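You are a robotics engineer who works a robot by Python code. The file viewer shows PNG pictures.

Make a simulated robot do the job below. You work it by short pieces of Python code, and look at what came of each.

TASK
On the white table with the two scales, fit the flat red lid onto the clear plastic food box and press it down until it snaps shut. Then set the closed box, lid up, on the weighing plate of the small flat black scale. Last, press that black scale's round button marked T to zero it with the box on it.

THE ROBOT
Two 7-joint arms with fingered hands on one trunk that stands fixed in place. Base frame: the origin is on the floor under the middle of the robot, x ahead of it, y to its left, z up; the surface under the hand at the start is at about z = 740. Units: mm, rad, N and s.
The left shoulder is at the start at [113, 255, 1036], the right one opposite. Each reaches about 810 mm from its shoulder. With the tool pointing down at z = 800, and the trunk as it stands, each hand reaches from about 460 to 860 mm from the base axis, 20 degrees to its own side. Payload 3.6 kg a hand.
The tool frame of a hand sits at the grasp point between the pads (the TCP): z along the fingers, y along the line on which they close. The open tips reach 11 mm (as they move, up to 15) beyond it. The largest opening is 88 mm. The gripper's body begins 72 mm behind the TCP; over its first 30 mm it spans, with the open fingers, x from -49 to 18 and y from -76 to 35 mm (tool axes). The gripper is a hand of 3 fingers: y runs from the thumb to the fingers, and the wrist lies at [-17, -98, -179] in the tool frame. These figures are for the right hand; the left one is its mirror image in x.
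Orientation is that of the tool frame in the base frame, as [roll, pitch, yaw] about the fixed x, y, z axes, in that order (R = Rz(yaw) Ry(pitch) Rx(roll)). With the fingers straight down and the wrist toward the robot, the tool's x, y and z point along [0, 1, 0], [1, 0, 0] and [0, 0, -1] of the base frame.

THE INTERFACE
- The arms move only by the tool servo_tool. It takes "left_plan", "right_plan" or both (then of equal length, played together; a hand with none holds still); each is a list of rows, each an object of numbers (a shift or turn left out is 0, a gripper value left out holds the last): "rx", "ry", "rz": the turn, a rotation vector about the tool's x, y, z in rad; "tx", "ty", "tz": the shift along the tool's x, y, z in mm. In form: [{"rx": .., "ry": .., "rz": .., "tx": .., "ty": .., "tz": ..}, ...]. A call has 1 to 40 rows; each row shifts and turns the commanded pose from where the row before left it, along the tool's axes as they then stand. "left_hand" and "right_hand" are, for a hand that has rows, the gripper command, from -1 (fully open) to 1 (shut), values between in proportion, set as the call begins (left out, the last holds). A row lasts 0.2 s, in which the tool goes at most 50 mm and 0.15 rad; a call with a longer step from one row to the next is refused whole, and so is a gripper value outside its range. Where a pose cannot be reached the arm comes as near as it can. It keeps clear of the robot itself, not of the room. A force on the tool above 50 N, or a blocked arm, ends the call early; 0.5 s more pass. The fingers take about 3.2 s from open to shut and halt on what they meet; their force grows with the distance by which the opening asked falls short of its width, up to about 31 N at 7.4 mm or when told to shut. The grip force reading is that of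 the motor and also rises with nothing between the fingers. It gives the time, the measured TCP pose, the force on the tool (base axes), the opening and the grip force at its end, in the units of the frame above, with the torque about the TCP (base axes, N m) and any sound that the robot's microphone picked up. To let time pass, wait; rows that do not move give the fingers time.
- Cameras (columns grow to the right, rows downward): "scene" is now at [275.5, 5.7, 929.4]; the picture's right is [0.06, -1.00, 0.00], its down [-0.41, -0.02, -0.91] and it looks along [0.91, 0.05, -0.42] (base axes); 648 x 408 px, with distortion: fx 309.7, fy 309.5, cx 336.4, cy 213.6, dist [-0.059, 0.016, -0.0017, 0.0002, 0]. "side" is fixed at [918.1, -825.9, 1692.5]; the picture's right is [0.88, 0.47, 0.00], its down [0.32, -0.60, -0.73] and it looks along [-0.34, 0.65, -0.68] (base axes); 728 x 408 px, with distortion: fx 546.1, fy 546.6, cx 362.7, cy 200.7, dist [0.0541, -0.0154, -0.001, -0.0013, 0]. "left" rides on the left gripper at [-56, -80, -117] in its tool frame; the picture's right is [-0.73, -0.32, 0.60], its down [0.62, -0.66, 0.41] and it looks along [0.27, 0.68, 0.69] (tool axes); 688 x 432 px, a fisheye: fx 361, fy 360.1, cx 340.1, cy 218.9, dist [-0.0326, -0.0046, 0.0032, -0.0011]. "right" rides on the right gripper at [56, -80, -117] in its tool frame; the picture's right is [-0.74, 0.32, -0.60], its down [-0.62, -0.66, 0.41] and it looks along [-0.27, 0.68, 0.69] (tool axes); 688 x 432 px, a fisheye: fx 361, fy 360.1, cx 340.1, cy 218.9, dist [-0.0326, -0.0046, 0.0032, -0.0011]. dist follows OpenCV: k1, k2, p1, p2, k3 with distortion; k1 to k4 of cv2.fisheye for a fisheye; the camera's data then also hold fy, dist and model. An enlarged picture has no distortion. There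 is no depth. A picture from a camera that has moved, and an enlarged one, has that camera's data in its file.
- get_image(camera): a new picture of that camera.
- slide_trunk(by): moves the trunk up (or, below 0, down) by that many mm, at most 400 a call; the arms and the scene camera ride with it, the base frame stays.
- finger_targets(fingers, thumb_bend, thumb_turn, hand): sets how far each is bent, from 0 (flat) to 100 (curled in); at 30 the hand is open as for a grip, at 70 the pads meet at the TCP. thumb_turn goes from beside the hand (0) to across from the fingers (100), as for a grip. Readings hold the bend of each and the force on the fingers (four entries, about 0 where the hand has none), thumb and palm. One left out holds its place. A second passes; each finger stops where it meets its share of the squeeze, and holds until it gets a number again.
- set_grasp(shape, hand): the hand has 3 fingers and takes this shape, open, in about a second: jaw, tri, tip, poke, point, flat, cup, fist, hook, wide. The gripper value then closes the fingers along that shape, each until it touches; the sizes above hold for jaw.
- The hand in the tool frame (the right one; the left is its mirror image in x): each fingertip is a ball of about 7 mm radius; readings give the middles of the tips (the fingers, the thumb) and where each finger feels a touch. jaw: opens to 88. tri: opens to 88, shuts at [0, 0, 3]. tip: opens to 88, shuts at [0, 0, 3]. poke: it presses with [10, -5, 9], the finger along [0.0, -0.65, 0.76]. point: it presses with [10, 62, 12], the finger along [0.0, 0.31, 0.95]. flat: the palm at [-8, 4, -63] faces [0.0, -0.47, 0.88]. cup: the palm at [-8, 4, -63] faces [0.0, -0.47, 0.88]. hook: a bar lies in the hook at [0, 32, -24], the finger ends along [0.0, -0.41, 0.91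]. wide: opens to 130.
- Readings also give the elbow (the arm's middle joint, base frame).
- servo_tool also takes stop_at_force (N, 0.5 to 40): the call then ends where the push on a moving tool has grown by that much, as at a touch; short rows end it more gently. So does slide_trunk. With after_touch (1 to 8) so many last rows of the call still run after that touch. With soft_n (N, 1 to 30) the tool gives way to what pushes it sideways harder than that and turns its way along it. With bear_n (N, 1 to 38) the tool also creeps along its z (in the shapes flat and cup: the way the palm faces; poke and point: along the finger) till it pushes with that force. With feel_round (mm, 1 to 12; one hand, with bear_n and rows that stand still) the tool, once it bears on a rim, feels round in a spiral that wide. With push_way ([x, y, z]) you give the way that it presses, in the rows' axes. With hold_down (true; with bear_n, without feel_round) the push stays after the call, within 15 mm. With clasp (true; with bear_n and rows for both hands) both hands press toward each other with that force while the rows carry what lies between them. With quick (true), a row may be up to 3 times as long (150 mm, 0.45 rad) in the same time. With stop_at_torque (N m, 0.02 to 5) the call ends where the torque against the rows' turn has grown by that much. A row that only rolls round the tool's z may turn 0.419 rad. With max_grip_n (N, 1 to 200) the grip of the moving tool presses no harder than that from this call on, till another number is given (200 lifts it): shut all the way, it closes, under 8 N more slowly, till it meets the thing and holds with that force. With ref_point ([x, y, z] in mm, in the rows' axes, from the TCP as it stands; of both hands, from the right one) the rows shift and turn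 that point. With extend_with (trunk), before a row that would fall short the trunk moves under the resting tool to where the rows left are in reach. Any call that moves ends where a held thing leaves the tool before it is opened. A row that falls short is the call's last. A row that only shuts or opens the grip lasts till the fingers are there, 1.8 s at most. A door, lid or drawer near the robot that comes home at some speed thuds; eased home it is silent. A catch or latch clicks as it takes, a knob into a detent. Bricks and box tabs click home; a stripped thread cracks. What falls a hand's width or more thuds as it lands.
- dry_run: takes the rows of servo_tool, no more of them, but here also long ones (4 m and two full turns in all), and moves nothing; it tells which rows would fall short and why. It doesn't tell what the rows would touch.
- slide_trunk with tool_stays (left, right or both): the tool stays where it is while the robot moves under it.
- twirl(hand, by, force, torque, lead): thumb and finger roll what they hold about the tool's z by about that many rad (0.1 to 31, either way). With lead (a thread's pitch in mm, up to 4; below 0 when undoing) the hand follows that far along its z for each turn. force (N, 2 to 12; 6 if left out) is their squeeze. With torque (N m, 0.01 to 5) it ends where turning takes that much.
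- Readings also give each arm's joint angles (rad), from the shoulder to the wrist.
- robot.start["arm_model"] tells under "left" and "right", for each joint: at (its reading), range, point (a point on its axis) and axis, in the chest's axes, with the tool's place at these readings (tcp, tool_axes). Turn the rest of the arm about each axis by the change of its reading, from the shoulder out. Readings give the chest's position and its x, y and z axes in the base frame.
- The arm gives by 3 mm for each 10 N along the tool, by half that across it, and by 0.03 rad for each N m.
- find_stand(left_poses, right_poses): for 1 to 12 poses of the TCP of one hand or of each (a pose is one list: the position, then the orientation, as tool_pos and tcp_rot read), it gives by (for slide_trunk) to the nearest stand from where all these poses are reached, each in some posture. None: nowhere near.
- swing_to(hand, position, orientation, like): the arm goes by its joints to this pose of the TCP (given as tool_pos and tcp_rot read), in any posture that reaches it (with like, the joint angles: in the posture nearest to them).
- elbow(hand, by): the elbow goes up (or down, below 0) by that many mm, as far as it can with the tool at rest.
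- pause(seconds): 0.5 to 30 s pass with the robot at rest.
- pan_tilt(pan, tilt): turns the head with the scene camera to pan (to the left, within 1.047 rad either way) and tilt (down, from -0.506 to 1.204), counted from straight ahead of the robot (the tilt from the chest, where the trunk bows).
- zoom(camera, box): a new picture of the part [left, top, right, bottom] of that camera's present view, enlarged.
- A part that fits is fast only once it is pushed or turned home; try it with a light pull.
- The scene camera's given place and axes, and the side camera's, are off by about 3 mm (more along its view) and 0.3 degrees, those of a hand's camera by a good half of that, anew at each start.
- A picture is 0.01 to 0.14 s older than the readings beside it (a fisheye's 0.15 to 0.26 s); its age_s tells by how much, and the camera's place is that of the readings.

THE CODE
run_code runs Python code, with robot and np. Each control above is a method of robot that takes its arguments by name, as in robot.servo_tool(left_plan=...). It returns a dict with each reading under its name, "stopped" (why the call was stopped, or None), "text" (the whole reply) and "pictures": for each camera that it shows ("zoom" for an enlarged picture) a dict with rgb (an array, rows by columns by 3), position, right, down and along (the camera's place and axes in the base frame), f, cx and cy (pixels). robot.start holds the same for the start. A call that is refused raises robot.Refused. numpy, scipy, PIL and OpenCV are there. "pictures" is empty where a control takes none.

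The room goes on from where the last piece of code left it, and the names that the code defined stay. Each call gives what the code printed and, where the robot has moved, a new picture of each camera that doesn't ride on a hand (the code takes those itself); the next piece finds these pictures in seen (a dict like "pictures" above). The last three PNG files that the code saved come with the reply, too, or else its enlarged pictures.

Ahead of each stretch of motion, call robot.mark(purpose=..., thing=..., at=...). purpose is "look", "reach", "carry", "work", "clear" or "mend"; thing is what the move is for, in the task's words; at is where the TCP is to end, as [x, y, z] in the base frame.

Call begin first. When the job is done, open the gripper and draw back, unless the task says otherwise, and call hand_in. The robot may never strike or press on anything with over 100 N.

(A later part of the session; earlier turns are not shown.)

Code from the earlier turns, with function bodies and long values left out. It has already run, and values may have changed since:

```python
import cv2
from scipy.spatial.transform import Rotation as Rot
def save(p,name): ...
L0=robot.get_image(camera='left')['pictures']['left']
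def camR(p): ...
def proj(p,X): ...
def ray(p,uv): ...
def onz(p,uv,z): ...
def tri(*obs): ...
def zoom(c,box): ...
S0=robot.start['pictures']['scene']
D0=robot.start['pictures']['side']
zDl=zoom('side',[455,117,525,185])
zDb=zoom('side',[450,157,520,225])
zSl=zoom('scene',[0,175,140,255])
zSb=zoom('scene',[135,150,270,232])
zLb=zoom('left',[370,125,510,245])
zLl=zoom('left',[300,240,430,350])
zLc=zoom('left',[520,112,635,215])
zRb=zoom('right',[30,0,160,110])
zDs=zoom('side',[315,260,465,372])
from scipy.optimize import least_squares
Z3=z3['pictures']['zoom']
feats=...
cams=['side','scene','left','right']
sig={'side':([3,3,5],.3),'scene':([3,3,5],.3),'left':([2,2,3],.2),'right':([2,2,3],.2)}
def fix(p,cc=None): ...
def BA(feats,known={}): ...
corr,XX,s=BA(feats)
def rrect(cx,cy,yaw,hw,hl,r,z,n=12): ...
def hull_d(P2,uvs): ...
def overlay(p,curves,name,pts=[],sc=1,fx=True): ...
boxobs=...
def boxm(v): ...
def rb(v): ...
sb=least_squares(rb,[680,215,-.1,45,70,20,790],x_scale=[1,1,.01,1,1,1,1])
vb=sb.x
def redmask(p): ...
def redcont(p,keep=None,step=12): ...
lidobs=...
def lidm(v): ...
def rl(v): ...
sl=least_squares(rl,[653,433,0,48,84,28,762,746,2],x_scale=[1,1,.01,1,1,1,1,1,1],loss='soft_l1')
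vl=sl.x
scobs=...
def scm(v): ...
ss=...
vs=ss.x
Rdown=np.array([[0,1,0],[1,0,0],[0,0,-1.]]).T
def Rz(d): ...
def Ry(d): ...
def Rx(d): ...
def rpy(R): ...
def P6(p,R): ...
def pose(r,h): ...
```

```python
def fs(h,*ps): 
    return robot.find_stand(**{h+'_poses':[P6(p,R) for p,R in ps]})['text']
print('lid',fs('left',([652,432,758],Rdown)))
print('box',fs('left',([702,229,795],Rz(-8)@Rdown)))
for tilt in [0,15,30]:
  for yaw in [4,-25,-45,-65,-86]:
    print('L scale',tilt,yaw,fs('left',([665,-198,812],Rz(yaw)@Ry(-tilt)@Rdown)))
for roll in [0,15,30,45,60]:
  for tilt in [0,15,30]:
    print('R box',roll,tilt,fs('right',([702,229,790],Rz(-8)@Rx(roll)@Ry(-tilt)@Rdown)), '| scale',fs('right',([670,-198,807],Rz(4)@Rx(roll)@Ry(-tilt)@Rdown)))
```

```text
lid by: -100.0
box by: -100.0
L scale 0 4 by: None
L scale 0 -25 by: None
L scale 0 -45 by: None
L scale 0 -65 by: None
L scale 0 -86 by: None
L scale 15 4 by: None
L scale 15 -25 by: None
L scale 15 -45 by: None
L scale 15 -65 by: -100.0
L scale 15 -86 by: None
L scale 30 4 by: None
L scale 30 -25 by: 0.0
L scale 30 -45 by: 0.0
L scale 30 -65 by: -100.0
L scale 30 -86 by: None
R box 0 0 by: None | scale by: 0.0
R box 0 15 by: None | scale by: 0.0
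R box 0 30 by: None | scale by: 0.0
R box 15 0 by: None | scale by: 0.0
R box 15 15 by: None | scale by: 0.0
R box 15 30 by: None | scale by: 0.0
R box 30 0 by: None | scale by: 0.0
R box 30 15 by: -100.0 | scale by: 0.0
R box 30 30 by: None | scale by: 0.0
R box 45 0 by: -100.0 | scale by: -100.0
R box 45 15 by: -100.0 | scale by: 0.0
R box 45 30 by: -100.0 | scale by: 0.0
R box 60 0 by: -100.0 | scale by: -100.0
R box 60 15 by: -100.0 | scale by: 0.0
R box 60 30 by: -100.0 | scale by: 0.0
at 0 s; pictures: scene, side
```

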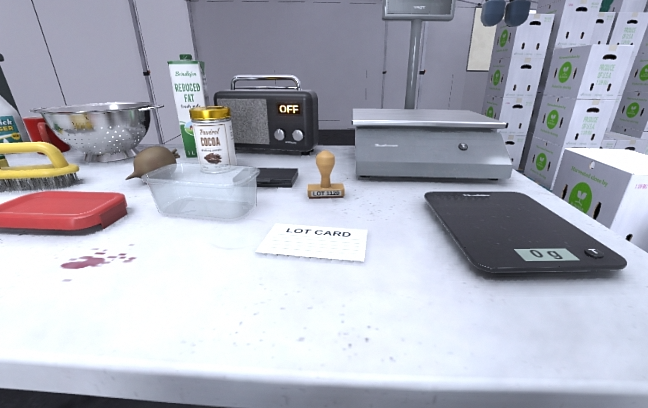

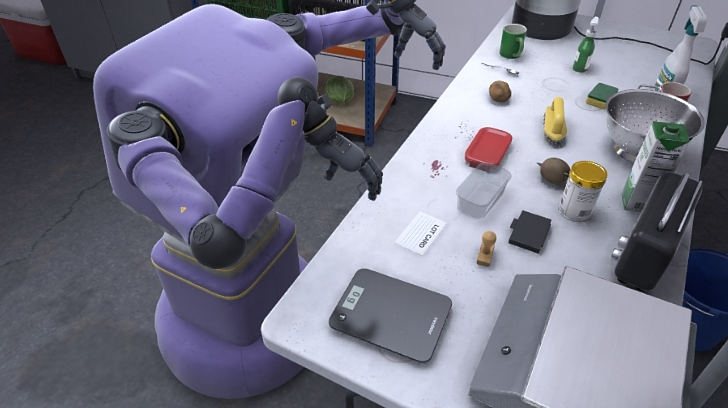

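```python
AM=robot.start['arm_model']
def chest(r): return np.array(r['chest position']),np.array(r['chest axes']).T
CH0=chest(robot.start)
def fk(h,q,CH=None):
    CH=CH or CH0; m=AM[h]; R=np.eye(3); t=np.zeros(3); pts=[]
    for i in range(7):
        p=np.array(m['point'][i]); a=np.array(m['axis'][i]); a=a/np.linalg.norm(a)
        pts.append(R@p+t); Ri=Rot.from_rotvec(a*(q[i]-m['at'][i])).as_matrix()
        t=R@(p-Ri@p)+t; R=R@Ri
    c,C=CH
    return c+C@(R@np.array(m['tcp'])+t),C@R@np.array(m['tool_axes']).T,np.array([c+C@p for p in pts])
def ik(h,p,R,q0=None,CH=None,w=1.0):
    m=AM[h]; lo,hi=np.array(m['range']).T; q0=np.clip(np.array(m['at'] if q0 is None else q0),lo+.01,hi-.01)
    def f(q):
        a,b,_=fk(h,q,CH); return np.r_[a-p,200*Rot.from_matrix(b@R.T).as_rotvec(),w*(q-q0)]
    s=least_squares(f,q0,bounds=(lo,hi)); return s.x,np.linalg.norm(s.fun[:6])
a,b,pts=fk('left',AM['left']['at']); print(a,b,pts,np.linalg.norm(np.diff(pts,axis=0),axis=1))
def rows_from(p,R,path):
    rows=[]
    for p2,R2 in path:
        t=R.T@(np.array(p2,float)-p); w=Rot.from_matrix(R.T@R2).as_rotvec()
        rows.append(dict(tx=float(t[0]),ty=float(t[1]),tz=float(t[2]),rx=float(w[0]),ry=float(w[1]),rz=float(w[2]))); p,R=np.array(p2,float),R2
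    return rows
pL,RL=pose(robot.start,'left')
path=[([652,432,830],Rdown),([652,432,758],Rdown),([652,432,840],Rdown),([702,229,840],Rz(-8)@Rdown),([702,229,795],Rz(-8)@Rdown)]
print(robot.dry_run(left_plan=rows_from(pL,RL,path))['text'])
for p,R in path: print(ik('left',np.array(p),R))
for tilt in [0,15,30]:
  for yaw in [4,-25,-45,-65,-86]:
    print(tilt,yaw,ik('left',np.array([665,-198,812]),Rz(yaw)@Ry(-tilt)@Rdown))
```

```text
[ 472.18  283.45 1057.9 ] [[ 0.  1.  0.]
 [ 1. -0.  0.]
 [ 0.  0. -1.]] [[ 113.01  186.7  1036.09]
 [ 113.05  254.8  1036.16]
 [ 166.46  331.38 1030.23]
 [ 307.83  500.16 1038.03]
 [ 344.69  445.8  1108.94]
 [ 373.82  300.16 1236.56]
 [ 407.02  300.13 1192.79]] [ 68.1   93.56 220.3   96.66 195.82  54.94]
every row is in reach
left fingertips at the last pose, as now bent (base frame): [[751.0, 212.0, 794.0], [753.0, 231.0, 794.0], [651.0, 236.0, 796.0]]
(array([ 1.25,  1.02, -0.82,  1.48,  1.06, -1.17,  0.34]), np.float64(0.008862350483041601))
(array([ 1.14,  1.  , -0.87,  1.43,  1.01, -1.  ,  0.35]), np.float64(0.010185135189572819))
(array([ 1.27,  1.02, -0.82,  1.48,  1.06, -1.19,  0.33]), np.float64(0.00872367590815342))
(array([ 1.44,  0.6 , -1.  ,  1.41,  0.87, -1.28,  0.53]), np.float64(0.008228001892244199))
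(array([ 1.37,  0.6 , -1.03,  1.39,  0.83, -1.2 ,  0.54]), np.float64(0.008469602241271277))
0 4 (array([ 1.69, -0.4 , -1.57,  0.71,  0.82, -1.16,  1.31]), np.float64(40.45074359558336))
0 -25 (array([ 1.7 , -0.4 , -1.57,  0.59,  1.06, -0.92,  0.71]), np.float64(20.38305585025575))
0 -45 (array([ 1.71, -0.4 , -1.57,  0.49,  1.38, -0.81,  0.16]), np.float64(18.732362986451857))
0 -65 (array([ 1.71, -0.4 , -1.56,  0.4 ,  1.73, -0.81, -0.42]), np.float64(28.08819128753397))
0 -86 (array([ 1.71, -0.4 , -1.56,  0.33,  1.98, -0.9 , -0.92]), np.float64(46.64131692800146))
15 4 (array([ 1.62, -0.4 , -1.57,  0.8 ,  0.47, -1.21,  1.47]), np.float64(29.27867198556173))
15 -25 (array([ 1.53, -0.36, -1.34,  0.76,  0.51, -0.91,  0.87]), np.float64(0.029741922273150073))
15 -45 (array([ 1.5 , -0.3 , -1.21,  0.73,  0.83, -0.74,  0.26]), np.float64(0.035554811607086505))
15 -65 (array([ 1.63, -0.4 , -1.4 ,  0.32,  1.8 , -0.68, -0.67]), np.float64(1.9404442809623288))
15 -86 (array([ 1.66, -0.4 , -1.49,  0.23,  2.22, -0.86, -1.19]), np.float64(30.62845196008597))
30 4 (array([ 1.51, -0.4 , -1.57,  0.87,  0.09, -1.26,  1.58]), np.float64(24.218188266103535))
30 -25 (array([ 1.43, -0.25, -1.4 ,  1.  ,  0.09, -0.86,  1.18]), np.float64(0.022231028333232886))
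30 -45 (array([ 1.37, -0.17, -1.23,  0.99,  0.48, -0.54,  0.54]), np.float64(0.0201130918973841))
30 -65 (array([ 1.34, -0.26, -0.88,  0.7 ,  1.29, -0.61, -0.7 ]), np.float64(0.05569426326924209))
30 -86 (array([ 1.52, -0.4 , -0.74,  0.2 ,  1.75, -0.9 , -1.43]), np.float64(22.653765068556517))
at 0 s; pictures: scene, side
```

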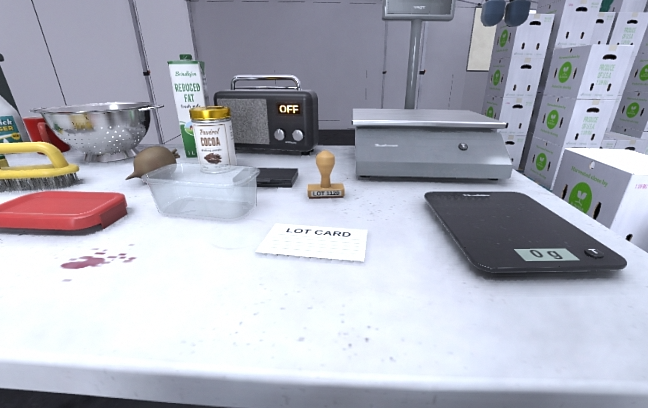

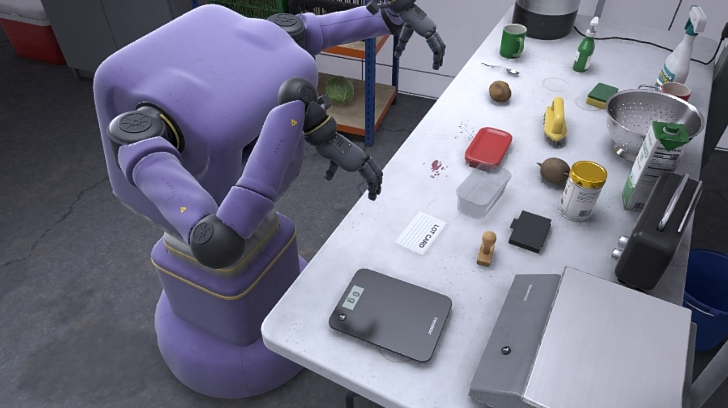

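```python
pR,RR=pose(robot.start,'right')
for roll in [0,10,15,20,25,30]:
  for yaw in [4,-8,-20,-35]:
    G=Rx(-roll)@Rdown
    path=[([702,229,840],Rz(-8)@G),([702,229,795],Rz(-8)@G),([670,150,860],Rz(-8)@G),([660,-198,850],Rz(yaw)@G),([660,-198,812],Rz(yaw)@G)]
    rp=[([500,-420,950],Rdown)]*5
    q,e=ik('left',np.array(path[-1][0]),path[-1][1])
    print(roll,yaw,q,round(e,1),robot.dry_run(left_plan=rows_from(pL,RL,path),right_plan=rows_from(pR,RR,rp))['text'].split('\nleft fing')[0][:330])
```

```text
0 4 [ 1.69 -0.4  -1.57  0.72  0.82 -1.18  1.32] 38.5 left hand would fall short: row 4, 5 (row 4: joint 2 at its end (1 is at the shoulder); short by 63.0 mm and 0.035 rad; no clear posture reaches the last pose from here; with extend_with the robot looks for a place from which the rows are in reach)
0 -8 [ 1.7  -0.4  -1.57  0.68  0.89 -1.07  1.1 ] 28.0 left hand would fall short: row 4, 5 (row 4: joint 2 at its end (1 is at the shoulder); short by 46.0 mm and 0.0 rad; no clear posture reaches the last pose from here; it does with the tool turned by [-0.419, -0.314, 0.0] rad about the base axes; with extend_with the robot looks for a place from which the rows are in reach)
0 -20 [ 1.7  -0.4  -1.57  0.63  1.   -0.97  0.84] 20.2 left hand would fall short: row 4, 5 (row 4: joint 2 at its end (1 is at the shoulder); short by 34.0 mm and 0.017 rad; no clear posture reaches the last pose from here; it does with the tool turned by [-0.175, -0.489, 0.0] rad about the base axes; with extend_with the robot looks for a place from which the rows are in reach)
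0 -35 [ 1.71 -0.4  -1.57  0.55  1.2  -0.86  0.46] 15.6 left hand would fall short: row 4, 5 (row 4: joint 2 at its end (1 is at the shoulder); short by 25.0 mm and 0.035 rad; the last pose is in reach with the trunk moved by -100.0 mm; with extend_with the robot looks for a place from which the rows are in reach)
10 4 [ 1.69 -0.4  -1.57  0.68  0.87 -1.08  1.37] 19.5 left hand would fall short: row 4, 5 (row 4: joint 2 at its end (1 is at the shoulder); short by 29.0 mm and 0.017 rad; no clear posture reaches the last pose from here; it does with the tool turned by [-0.349, -0.384, 0.07] rad about the base axes; with extend_with the robot looks for a place from which the rows are in reach)
10 -8 [ 1.7  -0.4  -1.57  0.62  0.99 -0.97  1.1 ] 11.9 left hand would fall short: row 4, 5 (row 4: joint 2 at its end (1 is at the shoulder); short by 18.0 mm and 0.0 rad; no clear posture reaches the last pose from here; it does with the tool turned by [-0.07, -0.506, 0.087] rad about the base axes; with extend_with the robot looks for a place from which the rows are in reach)
10 -20 [ 1.7  -0.4  -1.56  0.55  1.17 -0.87  0.78] 8.7 left hand would fall short: row 4, 5 (row 4: joint 2 at its end (1 is at the shoulder); short by 13.0 mm and 0.0 rad; the last pose is in reach with the trunk moved by -150.0 mm; with extend_with the robot looks for a place from which the rows are in reach)
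10 -35 [ 1.7  -0.4  -1.56  0.46  1.44 -0.8   0.33] 11.3 left hand would fall short: row 4, 5 (row 4: joint 2 at its end (1 is at the shoulder); short by 18.0 mm and 0.017 rad; the last pose is in reach with the trunk moved by -100.0 mm; with extend_with the robot looks for a place from which the rows are in reach)
15 4 [ 1.68 -0.4  -1.57  0.66  0.89 -1.03  1.39] 10.2 left hand would fall short: row 4, 5 (row 4: joint 2 at its end (1 is at the shoulder); short by 14.0 mm and 0.017 rad; no clear posture reaches the last pose from here; it does with the tool turned by [-0.349, -0.384, 0.087] rad about the base axes; with extend_with the robot looks for a place from which the rows are in reach)
15 -8 [ 1.69 -0.4  -1.56  0.58  1.05 -0.91  1.09] 4.3 left hand would fall short: row 4, 5 (row 4: joint 2 at its end (1 is at the shoulder); short by 4.0 mm and 0.0 rad; no clear posture reaches the last pose from here; it does with the tool turned by [-0.07, -0.506, 0.14] rad about the base axes; with extend_with the robot looks for a place from which the rows are in reach)
15 -20 [ 1.69 -0.4  -1.55  0.5   1.26 -0.82  0.73] 3.6 left hand would fall short: row 4, 5 (row 4: joint 2 at its end (1 is at the shoulder); short by 4.0 mm and 0.0 rad; the last pose is in reach with the trunk moved by -150.0 mm; with extend_with the robot looks for a place from which the rows are in reach)
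15 -35 [ 1.7  -0.4  -1.56  0.41  1.57 -0.78  0.25] 10.2 left hand would fall short: row 4, 5 (row 4: joint 2 at its end (1 is at the shoulder); short by 18.0 mm and 0.017 rad; the last pose is in reach with the trunk moved by -100.0 mm; with extend_with the robot looks for a place from which the rows are in reach)
20 4 [ 1.67 -0.4  -1.55  0.63  0.9  -0.98  1.41] 1.1 every row is in reach
20 -8 [ 1.55 -0.4  -1.19  0.61  0.73 -0.96  1.  ] 0.0 every row is in reach
20 -20 [ 1.6  -0.4  -1.26  0.48  1.06 -0.85  0.65] 0.1 every row is in reach
20 -35 [ 1.68 -0.4  -1.55  0.36  1.7  -0.77  0.17] 9.8 left hand would fall short: row 4, 5 (row 4: joint 2 at its end (1 is at the shoulder); short by 13.0 mm and 0.017 rad; the last pose is in reach with the trunk moved by -150.0 mm; with extend_with the robot looks for a place from which the rows are in reach)
25 4 [ 1.51 -0.36 -1.21  0.74  0.57 -1.03  1.35] 0.0 every row is in reach
25 -8 [ 1.5  -0.34 -1.15  0.7   0.73 -0.93  1.03] 0.0 every row is in reach
25 -20 [ 1.52 -0.37 -1.06  0.54  0.94 -0.87  0.61] 0.1 every row is in reach
25 -35 [ 1.67 -0.4  -1.53  0.32  1.82 -0.76  0.09] 10.0 left hand would fall short: row 4, 5 (row 4: joint 2 at its end (1 is at the shoulder); short by 13.0 mm and 0.017 rad; the last pose is in reach with the trunk moved by -150.0 mm; with extend_with the robot looks for a place from which the rows are in reach)
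30 4 [ 1.45 -0.31 -1.18  0.83  0.53 -0.99  1.39] 0.0 every row is in reach
30 -8 [ 1.46 -0.3  -1.12  0.76  0.73 -0.89  1.05] 0.0 every row is in reach
30 -20 [ 1.49 -0.34 -1.03  0.58  0.98 -0.84  0.59] 0.0 every row is in reach
30 -35 [ 1.65 -0.4  -1.51  0.27  1.92 -0.76  0.01] 10.9 left hand would fall short: row 4, 5 (row 4: joint 2 at its end (1 is at the shoulder); short by 18.0 mm and 0.017 rad; the last pose is in reach with the trunk moved by -150.0 mm; with extend_with the robot looks for a place from which the rows are in reach)
at 0 s; pictures: scene, side
```

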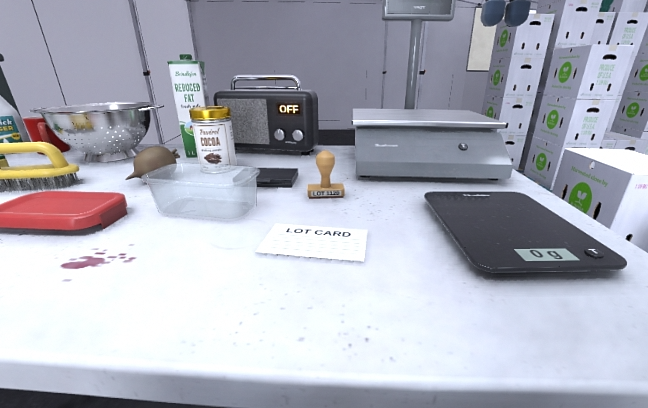

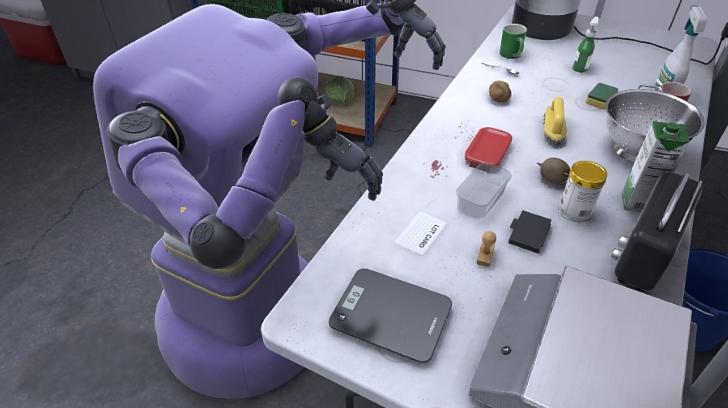

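```python
from scipy.spatial.transform import Slerp
from math import comb
def bez(ctrl,R0,R1,vmax=40,wmax=.12,nmin=2,rs=(0,1),n=None):
    ctrl=np.array(ctrl,float);k=len(ctrl)-1;t=np.linspace(0,1,400)
    B=sum(comb(k,i)*(t**i*(1-t)**(k-i))[:,None]*ctrl[i] for i in range(k+1))
    s_=np.r_[0,np.cumsum(np.linalg.norm(np.diff(B,axis=0),axis=1))]+t*1e-9
    ang=np.linalg.norm(Rot.from_matrix(R0.T@R1).as_rotvec())/(rs[1]-rs[0])
    n=n or max(nmin,int(np.ceil(1.5*s_[-1]/vmax)),int(np.ceil(1.5*ang/wmax)))
    u=np.arange(1,n+1)/n;u=u*u*(3-2*u);sl=Slerp([0,1],Rot.from_matrix([R0,R1]))
    return [(np.array([np.interp(a*s_[-1],s_,B[:,j]) for j in range(3)]),sl(float(np.clip((a-rs[0])/(rs[1]-rs[0]),0,1))).as_matrix()) for a in u]
def show(r,h='left'):
    print('stopped:',r['stopped'])
    print('\n'.join(l for l in r['text'].split('\n') if not l.startswith('right' if h=='left' else 'left' if h=='right' else '#') and not l.startswith(('head','trunk'))))
def tips(r,h='left'):
    p,R=pose(r,h); return p+np.array(r[h+'_fingertips'])@R.T
G=Rx(-23)@Rdown
pre=np.array([652.3,442,800.])
path=bez([pL,[600,400,1000],[652,455,880],pre],RL,G,rs=(0,.85))
print(robot.dry_run(left_plan=rows_from(pL,RL,path+[([652.3,432.2,757.5],G)]))['text'],len(path))
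robot.mark(purpose='reach',thing='flat red lid',at=[652.3,432.5,757.5])
r=robot.set_grasp(shape='wide',hand='left'); print(r['left_fingertips'],r['left_finger_gap'])
r=robot.servo_tool(left_plan=rows_from(*pose(r,'left'),path),left_hand=-0.76); show(r)
print(tips(r))
L1=robot.get_image(camera='left')['pictures']['left'];L1['cam']='left'
overlay(L1,[rrect(*vl[:7]),rrect(*vb)],'o0.png',sc=2)
```

```text
every row is in reach
left fingertips at the last pose, as now bent (base frame): [[703.0, 422.0, 761.0], [703.0, 440.0, 754.0], [601.0, 432.0, 759.0]] 14
[[-9.9, 71.7, -9.4], [9.5, 72.2, -8.9], [1.2, -71.6, -11.9]] 129.2
stopped: None
clock: 4.9
left_tool_pos: [652.8, 443.4, 801.1]
left_tcp_rot: [-3.139, 0.398, 1.567]
left_wrist_force: [0.5, -0.2, 0.7]
left_wrist_torque: [-0.01, -0.02, -0.01]
left_finger_gap: 113.9
left_grasp_force: 0.1
left_shape: wide
left_bend: [21.0, 0.0, 100.0]
left_finger forces: [0.1, 0.1, 0.1, 0.0, 0.0, 0.0]
left_fingertips: [[-9.1, 64.6, -4.8], [9.3, 64.0, -5.3], [-0.4, -65.6, -6.1]]
left_joint angles: [1.129, 1.031, -0.707, 1.241, 1.52, -1.019, 0.087]
left_elbow: [262.9, 512.2, 941.1]
left joints allow a turn about the tool's z of: [0.873, -2.094]
chest position: [98.1, 1.1, 1039.9]
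chest axes: [[0.9689, -0.0002, -0.2473], [0.0, 1.0, -0.0009], [0.2473, 0.0009, 0.9689]]
[[717.39 436.56 808.9 ]
 [716.85 453.72 802.23]
 [587.22 445.71 807.04]]
at 5 s; pictures: scene, side, o0.png
```

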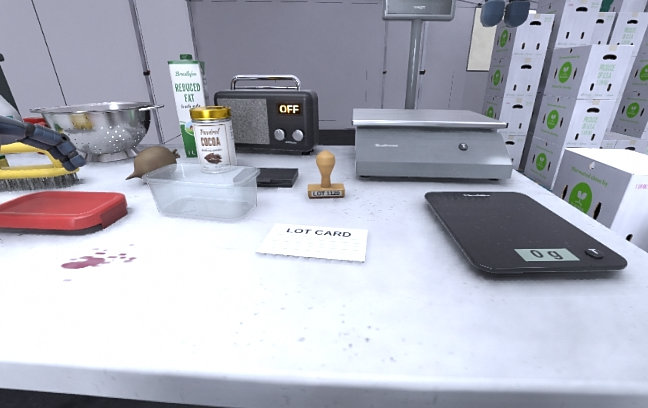

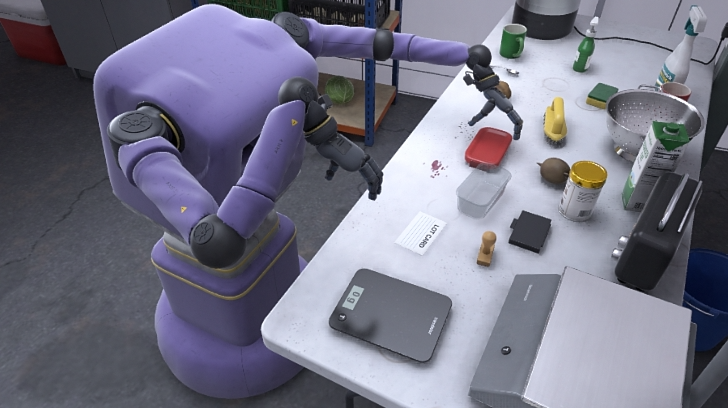

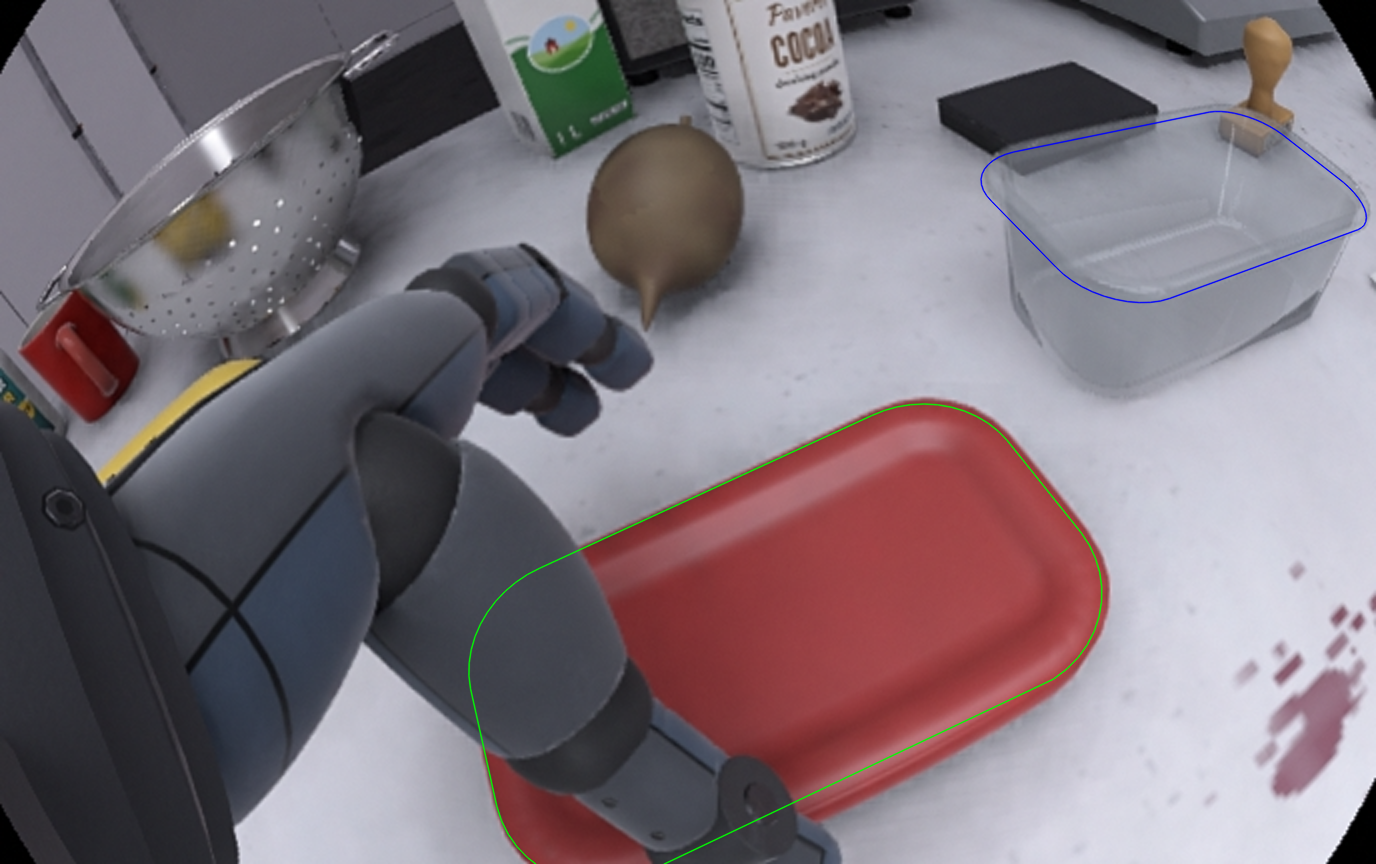

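```python
r1=r
zL1b=zoom('left',[455,10,688,210]);zL1b['cam']='left'
zL1l=zoom('left',[285,150,570,425]);zL1l['cam']='left'
zD1=zoom('side',[455,95,540,175]);zD1['cam']='side'
def cross(X,d=2): 
    X=np.array(X);return np.array([X+[d,0,0],X-[d,0,0],X,X+[0,d,0],X-[0,d,0],X,X+[0,0,d],X-[0,0,d]])
overlay(zL1b,[rrect(*vb),cross(XX['i1']),cross(XX['i2'])],'o0.png')
overlay(zL1l,[rrect(*vl[:7]),cross(XX['beet'])]+[cross(t,7) for t in tips(r)],'o1.png')
overlay(zD1,[rrect(*vl[:7])]+[cross(t,7) for t in tips(r)],'o2.png')
```

```text
at 5 s; pictures: o0.png, o1.png, o2.png
```

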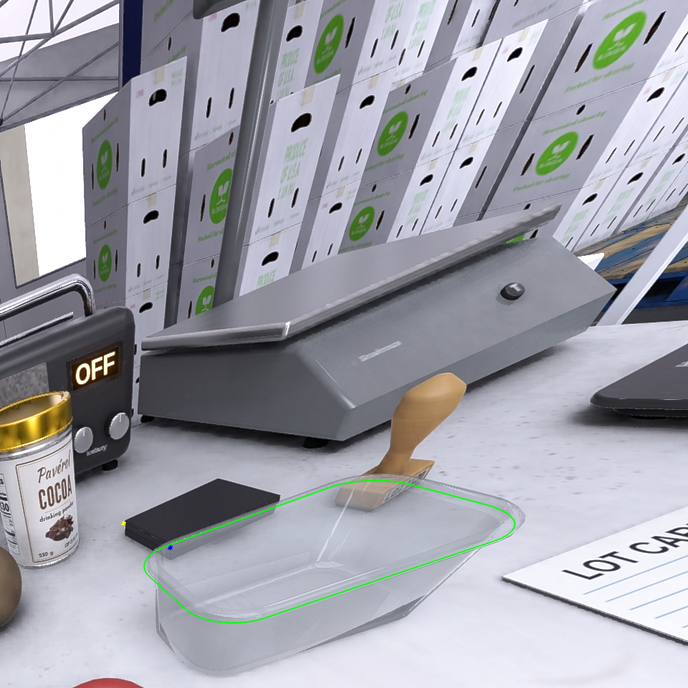

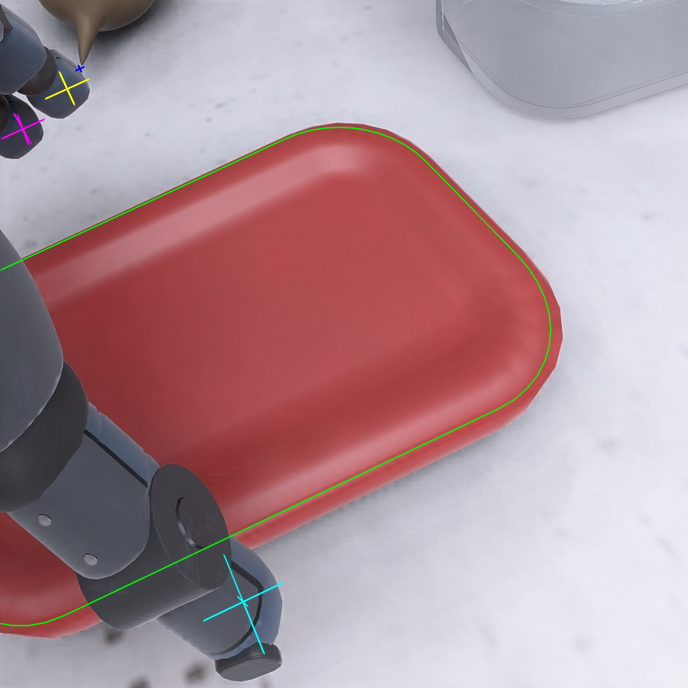

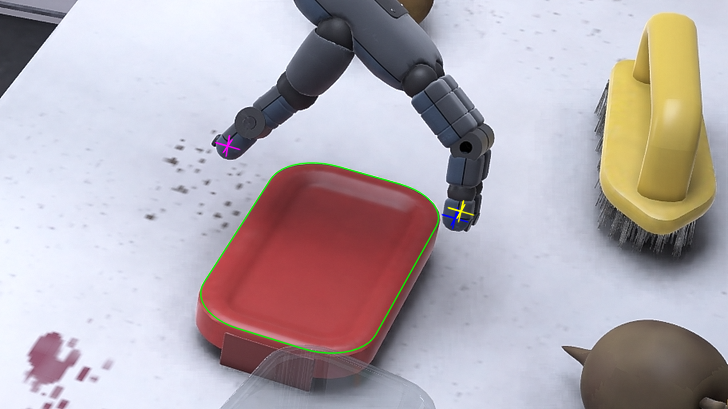

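```python
feats['i2'].append((zL1b,(125,521)));feats['c2'].append((zL1b,(502,578)));feats['beet'].append((zL1l,(81,66)))
lidobs.append((zL1l,redcont(zL1l,lambda u,v:(u>262) or (v<258 and u>25),step=25)))
for p in [zL1b,zL1l,L1]: p['view']=1
for p in [zLl,zLb,zLc,L0]: p['view']=0
def BA2():
    names=list(feats); nv=2
    def unpack(v):
        cc={c:v[6*i:6*i+6] for i,c in enumerate(cams)}; vv=v[24:24+6*nv].reshape(nv,6); o=24+6*nv
        return cc,vv,v[o:o+7],v[o+7:o+16],v[o+16:].reshape(-1,3)
    def res(v):
        cc,vv,b,l,X=unpack(v); r=[]; cache={}
        def F(p):
            if id(p) not in cache: cache[id(p)]=fix(p,{p['cam']:cc[p['cam']]+(vv[p['view']] if 'view' in p else 0)})
            return cache[id(p)]
        for c in cams: r+=list(cc[c][:3]/np.array(sig[c][0])*1.5)+list(cc[c][3:]/sig[c][1]*1.2)
        r+=list((vv/np.array([.4,.4,.4,.1,.1,.1])).ravel())
        for n,x in zip(names,X):
            for p,uv in feats[n]: r+=list((proj(F(p),x)[0]-uv)/1.0)
        B=boxm(b);Lm=lidm(l)
        for p,u in boxobs: r+=list(hull_d(proj(F(p),B),u)/3)
        for p,u in lidobs: r+=list(hull_d(proj(F(p),Lm),u)/4)
        return np.array(r)
    v0=np.r_[np.concatenate([corr[c] for c in cams]),np.zeros(6*nv),vb,vl[:8],1,np.concatenate([XX[n] for n in names])]
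    s=least_squares(res,v0,loss='soft_l1',f_scale=2,x_scale='jac',max_nfev=15)
    cc,vv,b,l,X=unpack(s.x); return cc,vv,b,l,dict(zip(names,X)),s
cc,vv,b2,l2,X2,s=BA2()
print(cc,vv,b2,np.degrees(b2[2]),l2,np.degrees(l2[2]),s.cost,sep='\n')
for n in X2: print(n,X2[n])
```

```text
{'side': array([-0.02,  0.48,  1.51, -0.15,  0.07,  0.18]), 'scene': array([-0.79, -3.21, -1.25, -0.08, -0.13, -0.02]), 'left': array([ 0.91,  0.89, -1.47,  0.11, -0.  ,  0.05]), 'right': array([-0.66, -1.34,  1.51, -0.02, -0.24, -0.05])}
[[ 0.    0.01 -0.35  0.01 -0.05  0.02]
 [ 0.08  0.06  0.29  0.03  0.05 -0.  ]]
[701.02 229.05  -0.14  44.97  81.2   25.44 799.45]
-8.111114750975906
[651.21 431.37   0.    47.8   83.69  28.93 766.64 750.    -0.46]
0.01934339480019415
21.784727992456236
c1 [579.75 118.21 741.81]
c2 [655.53 111.7  742.  ]
c3 [644.63 -15.12 741.81]
c4 [568.96  -8.48 741.28]
d1 [ 552.64 -175.8   757.14]
d2 [ 575.92 -173.96  757.46]
d3 [ 580.77 -234.28  756.95]
d4 [ 556.98 -236.2   757.03]
T [ 570.71 -259.79  759.07]
beet [787.92 426.51 757.17]
tnt [627.2  347.   762.19]
tnb [627.12 347.61 740.76]
tft [676.38 346.78 761.75]
tfb [677.23 348.18 740.17]
i1 [806.91 226.68 756.32]
i2 [878.04 226.48 756.53]
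at 5 s; pictures: none, as the robot has not moved
```

```python
corr=cc;vb=b2;vl=l2;XX=X2
p,R=pose(r,'left')
gp=np.array([651.2,431.4,757.3])
path=bez([p,gp],R,G,vmax=18)
r=robot.servo_tool(left_plan=rows_from(p,R,path)); print(r['stopped'],r['left_tool_pos'],r['left_wrist_force']);print(tips(r))
if r['stopped'] is None:
    r=robot.servo_tool(left_plan=[{'tz':0}],left_hand=1); show(r); print(tips(r))
r2=r
zL2=zoom('left',[285,150,640,432]);zL2['cam']='left'
zD2=zoom('side',[455,105,540,185]);zD2['cam']='side'
zS2=zoom('scene',[0,160,150,255]);zS2['cam']='scene'
overlay(zL2,[rrect(*vl[:7]),rrect(*vl[:6],vl[7])],'o0.png')
overlay(zD2,[rrect(*vl[:7])],'o1.png')
overlay(zS2,[rrect(*vl[:7]),rrect(*vl[:6],vl[7])],'o2.png')
```

```text
None [651.5, 428.7, 759.3] [0.2, 0.1, 0.7]
[[716.11 422.36 767.35]
 [715.47 439.51 760.66]
 [585.89 430.52 764.98]]
stopped: None
clock: 8.3
left_tool_pos: [651.4, 429.7, 761.0]
left_tcp_rot: [3.14, 0.399, 1.571]
left_wrist_force: [-1.9, 1.5, 4.9]
left_mean force: [-0.1, 0.22, 0.87]
left_wrist_torque: [-0.02, 0.17, -0.05]
left_finger_gap: 89.9
left_grasp_force: 30.7
left_shape: wide
left_bend: [30.0, 37.0, 96.0]
left_finger forces: [17.2, 22.1, 0.0, 0.0, 40.7, 0.0]
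left_fingertips: [[-10.6, 51.3, 3.0], [9.7, 53.2, 2.9], [-2.2, -55.7, -1.3]]
left_touch: [[-10.5, 46.7, 0.2], [9.5, 47.2, -12.0], [-1.7, -51.2, -5.7]]
left_joint angles: [1.044, 1.005, -0.712, 1.255, 1.494, -0.922, 0.096]
left_elbow: [258.1, 505.5, 923.3]
left joints allow a turn about the tool's z of: [0.873, -2.094]
chest position: [97.5, 0.9, 1040.0]
chest axes: [[0.9691, -0.0001, -0.2468], [-0.0001, 1.0, -0.0007], [0.2468, 0.0007, 0.9691]]
[[702.71 418.81 762.43]
 [704.6  437.56 754.64]
 [595.7  428.13 762.97]]
at 8 s; pictures: scene, side, o0.png, o1.png, o2.png
```

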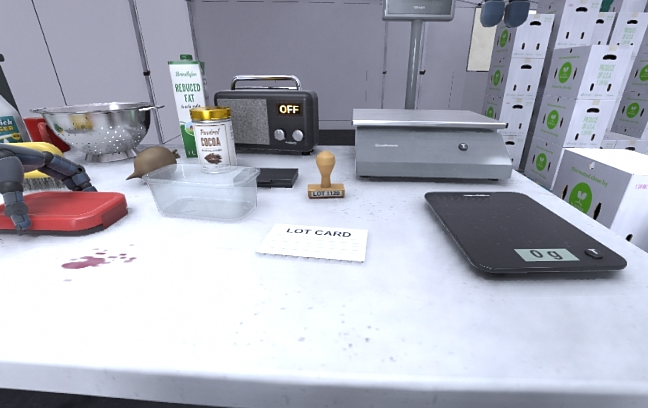

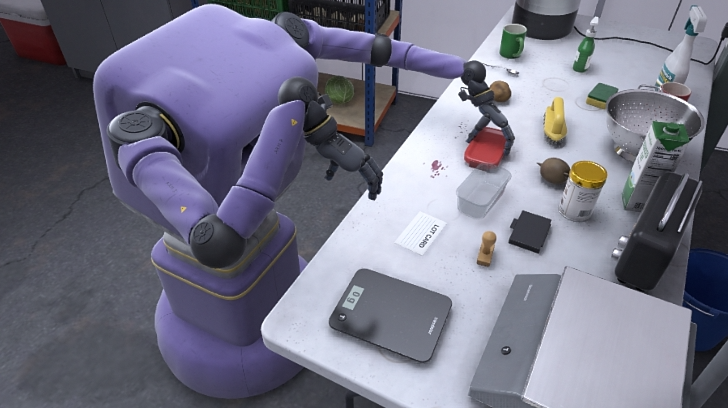

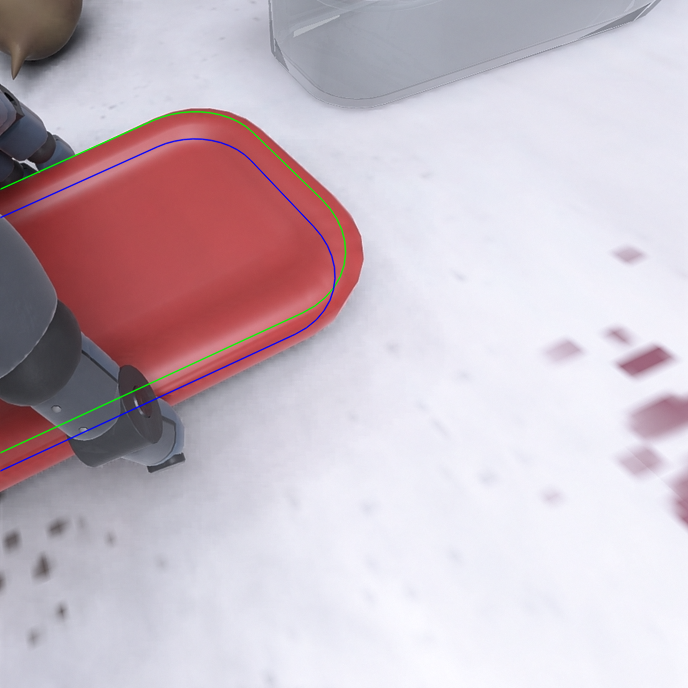

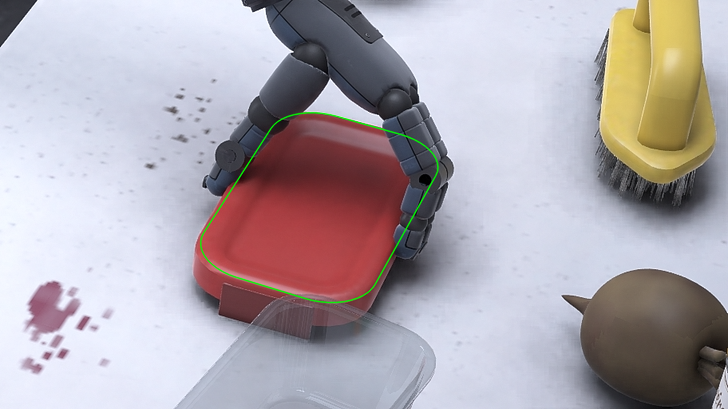

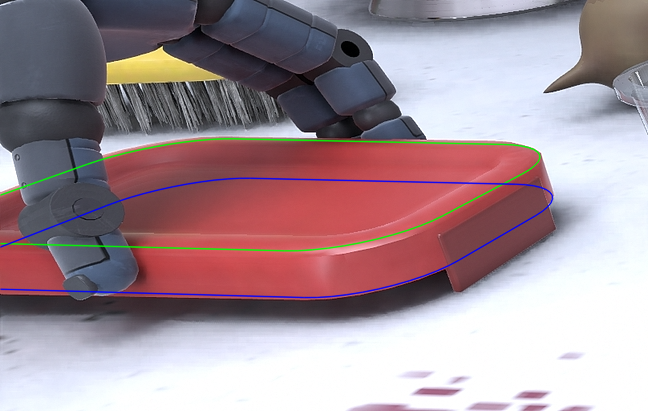

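```python
LID=lidm([0,0,0,vl[3],vl[4],vl[5],0,vl[7]-vl[6],0.3])
def lidpts(x,M=None): return (LID if M is None else M)@Rot.from_euler('xyz',x[3:6],degrees=True).as_matrix().T+x[:3]
def fitlid(obs,x0):
    s=least_squares(lambda x:np.concatenate([hull_d(proj(fix(p),lidpts(x)),u) for p,u in obs]),x0,loss='cauchy',f_scale=1.5)
    return s.x,np.median(abs(s.fun))
obs=[(zL2,redcont(zL2,lambda u,v:(u>80 and v<200) or u>180)),(zD2,redcont(zD2,lambda u,v:(u<217 and v>205) or (300<u<380 and v<130) or (u>375 and 265<v<305))),(zS2,redcont(zS2,lambda u,v:(120<u<400) or (u>400 and v<178)))]
x2,e=fitlid(obs,[649,431,766.6,0,0,0]);print(x2,e)
p,R=pose(r,'left'); Rl=Rot.from_euler('xyz',x2[3:],degrees=True).as_matrix()
def tcp_for(x,p,R,c,yaw,level=True):
    Rl=Rot.from_euler('xyz',x[3:] if level else [0,0,x[5]],degrees=True).as_matrix(); D=Rz(yaw)@Rl.T
    return np.array(c)+D@(p-x[:3]),D@R
byaw=np.degrees(vb[2])
pt,Rt=tcp_for(x2,p,R,[vb[0],vb[1],838],byaw,False); print(pt)
path=bez([p,p+[0,0,95],p+[10,-30,130],pt+[-3,15,30],pt],R,Rt,vmax=32,rs=(.2,.9))
print(np.array([a for a,b in path]))
robot.mark(purpose='carry',thing='flat red lid',at=[float(pt[0]),float(pt[1]),800.])
r=robot.servo_tool(left_plan=rows_from(p,R,path)); show(r)
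r3=r
L3=robot.get_image(camera='left')['pictures']['left'];L3['cam']='left'
zD3=zoom('side',[445,140,530,222]);zD3['cam']='side'
zS3=zoom('scene',[125,125,280,225]);zS3['cam']='scene'
save(L3,'o0.png');save(zD3,'o1.png');save(zS3,'o2.png')
```

```text
[647.09 428.69 768.02   0.01  -1.29   1.62] 0.47266710270359447
[705.44 229.32 830.98]
[[651.41 429.68 765.13]
 [651.52 429.34 776.7 ]
 [652.03 427.7  794.38]
 [653.6  422.49 816.4 ]
 [657.35 409.59 838.99]
 [663.75 386.91 855.39]
 [671.48 358.86 862.97]
 [679.36 329.8  864.16]
 [686.79 302.   861.33]
 [693.4  276.98 855.95]
 [698.83 256.04 849.03]
 [702.78 240.5  841.41]
 [704.93 231.65 834.34]
 [705.44 229.32 830.98]]
stopped: None
clock: 12.1
left_tool_pos: [705.3, 229.3, 829.5]
left_tcp_rot: [3.134, 0.404, 1.402]
left_wrist_force: [0.1, 0.4, -0.1]
left_wrist_torque: [-0.01, 0.0, 0.0]
left_finger_gap: 13.4
left_grasp_force: 31.0
left_shape: wide
left_bend: [67.0, 62.0, 100.0]
left_finger forces: [21.0, 3.7, 0.0, 0.0, 24.4, 0.1]
left_fingertips: [[-10.3, 12.0, 2.2], [9.3, 11.5, 1.5], [-3.1, -12.9, 1.1]]
left_touch: [[-7.4, 10.4, 7.2], [5.8, 12.0, -4.7], [-2.7, -9.2, 2.2]]
left_joint angles: [1.34, 0.663, -0.876, 1.304, 1.246, -1.077, 0.4]
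left_elbow: [354.9, 430.3, 933.1]
left joints allow a turn about the tool's z of: [0.873, -1.745]
chest position: [98.5, 0.6, 1039.5]
chest axes: [[0.9688, -0.0001, -0.248], [0.0, 1.0, -0.0004], [0.248, 0.0004, 0.9688]]
at 12 s; pictures: scene, side, o0.png, o1.png, o2.png
```

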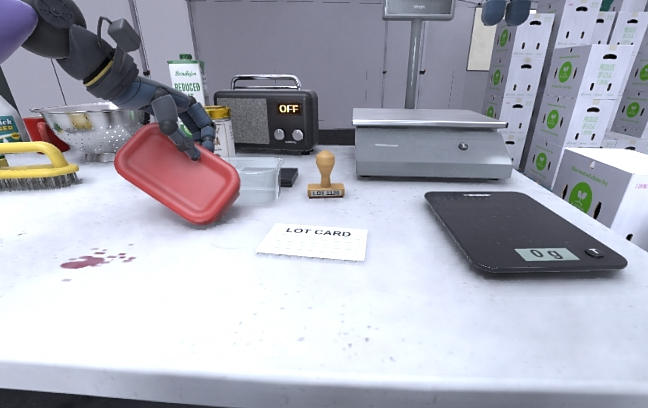

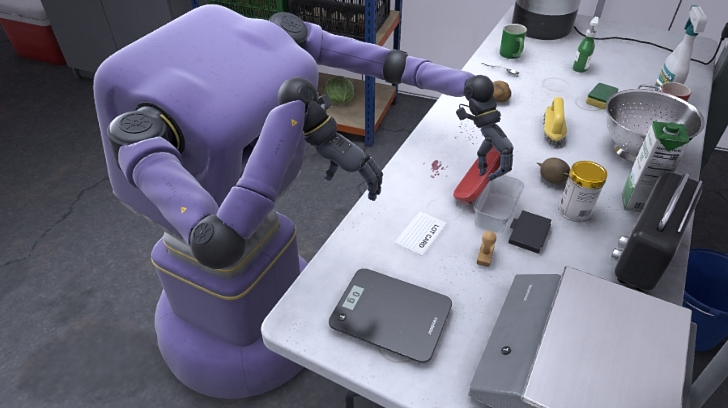

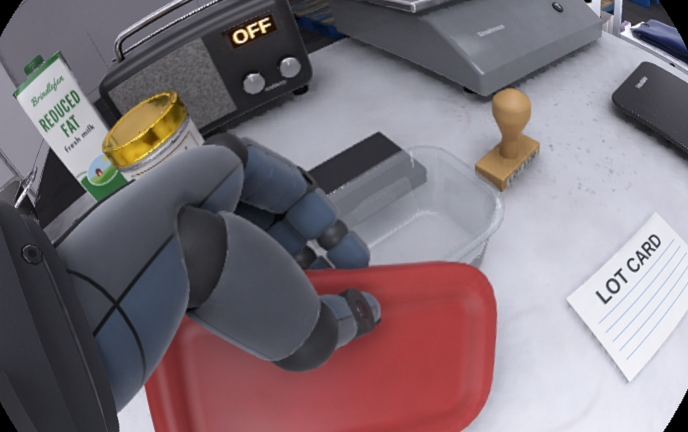

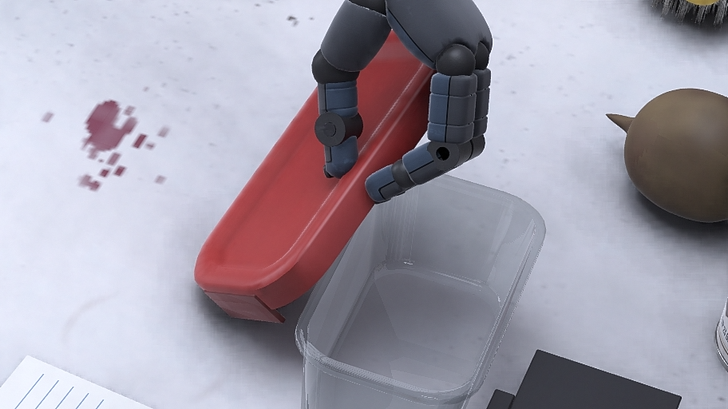

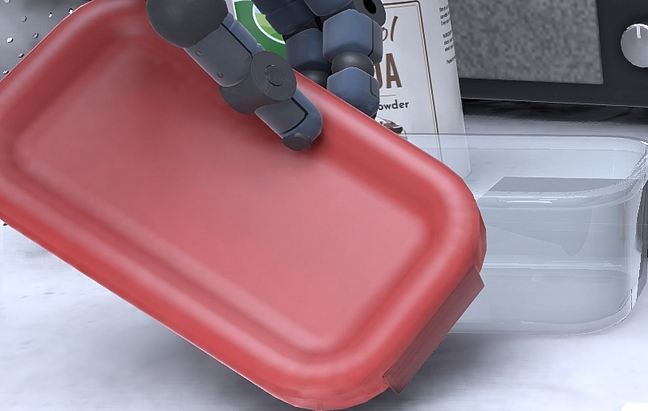

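```python
zS3b=zoom('scene',[100,110,305,239]);zS3b['cam']='scene'
zD3b=zoom('side',[460,165,540,245]);zD3b['cam']='side'
zR3=zoom('right',[10,0,200,125]);zR3['cam']='right'
obs=[(zS3b,redcont(zS3b,lambda u,v: not(170<u<350 and v<170))),(zD3,redcont(zD3,lambda u,v:(u<315 and v<290) or (u>300 and 215<v<295))),(L3,redcont(L3,lambda u,v:u>385 or (u<165 and v>390)))]
x3,e=fitlid(obs,[680,250,800,25,-55,-8]);print(x3,e,lidpts(x3).min(0),lidpts(x3).max(0))
overlay(zS3b,np.split(lidpts(x3),3),'o0.png')
overlay(zD3b,np.split(lidpts(x3),3)+[cross(XX['i1']),cross(XX['i2'])],'o1.png')
overlay(zR3,np.split(lidpts(x3),3),'o2.png')
```

```text
[674.68 251.19 811.05  35.81 -36.78 -36.77] 0.5359455759136154 [632.09 166.73 741.32] [729.78 338.66 869.78]
at 12 s; pictures: o0.png, o1.png, o2.png
```

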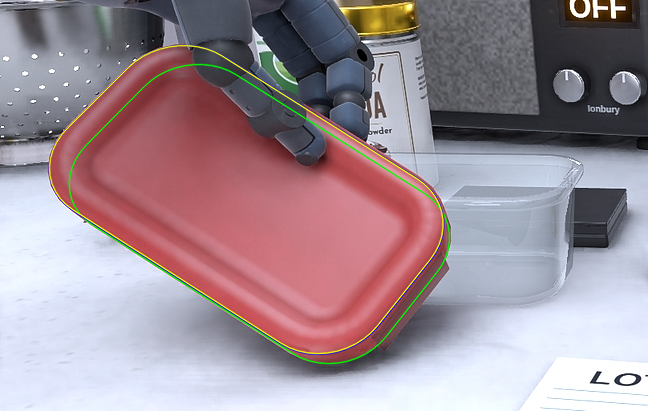

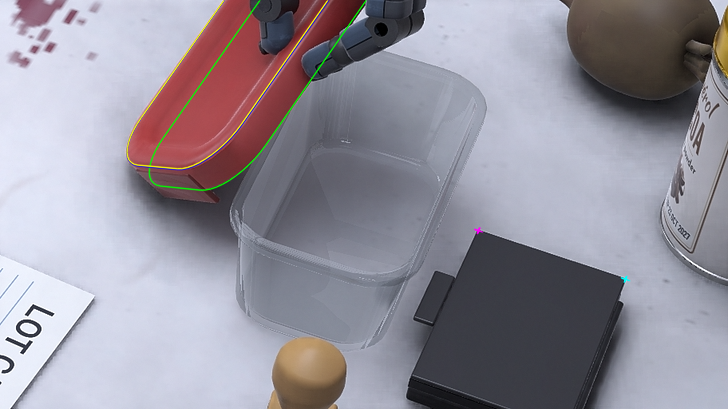

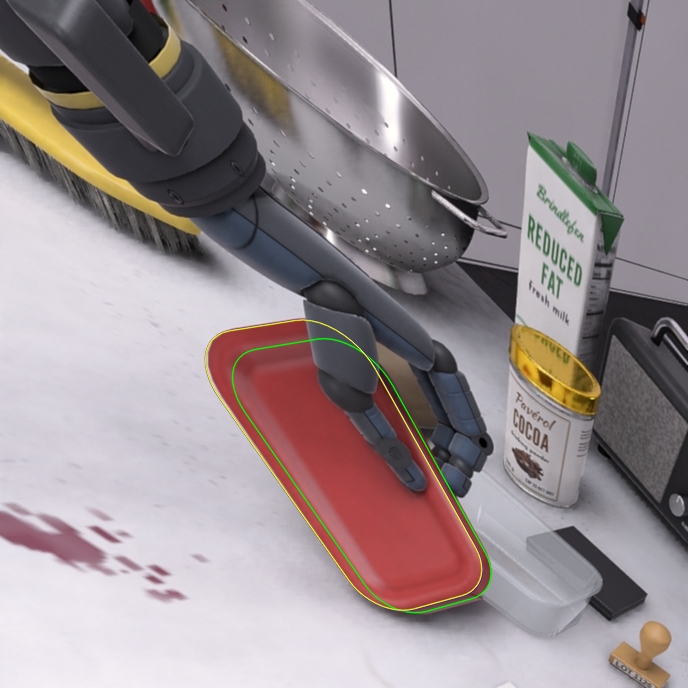

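```python
bo=[(zD3b,[(231,212),(234,230),(487,102),(481,87),(460,73),(400,54),(481,125),(421,265),(406,281),(382,287)]),
(zD3,[(296,335),(299,350),(546,228),(540,213),(520,200),(460,178),(541,250),(310,297)]),
(zS3b,[(583,168),(575,158),(550,154),(450,153)])]
def fitbox(bo,x0):
    s=least_squares(lambda x:np.concatenate([hull_d(proj(fix(p),boxm(np.r_[x,vb[3:]])),u) for p,u in bo]),x0,x_scale=[1,1,.01],loss='soft_l1')
    return np.r_[s.x,vb[3:]],s.fun
vb3,e=fitbox(bo,[745,215,0]);print(vb3,np.degrees(vb3[2]),e)
overlay(zD3b,[rrect(*vb3)],'o0.png');overlay(L3,[rrect(*vb3)]+np.split(lidpts(x3),3)[1:2],'o1.png',sc=2)
p,R=pose(r,'left');Rl=Rot.from_euler('xyz',x3[3:],degrees=True).as_matrix()
print('tcp in lid',Rl.T@(p-x3[:3]),'tool axes in lid\n',Rl.T@R,'\ntips',(tips(r)-x3[:3])@Rl,'\ntouch',(p+np.array(r['left_touch'])@R.T-x3[:3])@Rl,'normal',Rl[:,2])
```

```text
[749.1  201.69   0.02  44.97  81.2   25.44 799.45] 1.210191075015357 [-0.31  0.58  0.36  2.74  1.71  1.77 -1.57 -0.35  0.97  1.13 -0.27  1.11
 -0.43  0.28 -1.92  0.83  0.38  0.68  0.11  0.47  0.52  0.53]
tcp in lid [41.18 -3.89 -6.75] tool axes in lid
 [[-0.57  0.72 -0.4 ]
 [ 0.63  0.06 -0.78]
 [-0.53 -0.7  -0.48]] 
tips [[ 54.77 -11.29 -10.69]
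 [ 43.5    1.5  -20.41]
 [ 33.27  -7.51   3.33]] 
touch [[ 49.96 -13.46 -13.54]
 [ 48.35   4.16 -15.89]
 [ 35.25  -7.87   0.01]] normal [-0.74 -0.18  0.65]
at 12 s; pictures: o0.png, o1.png
```

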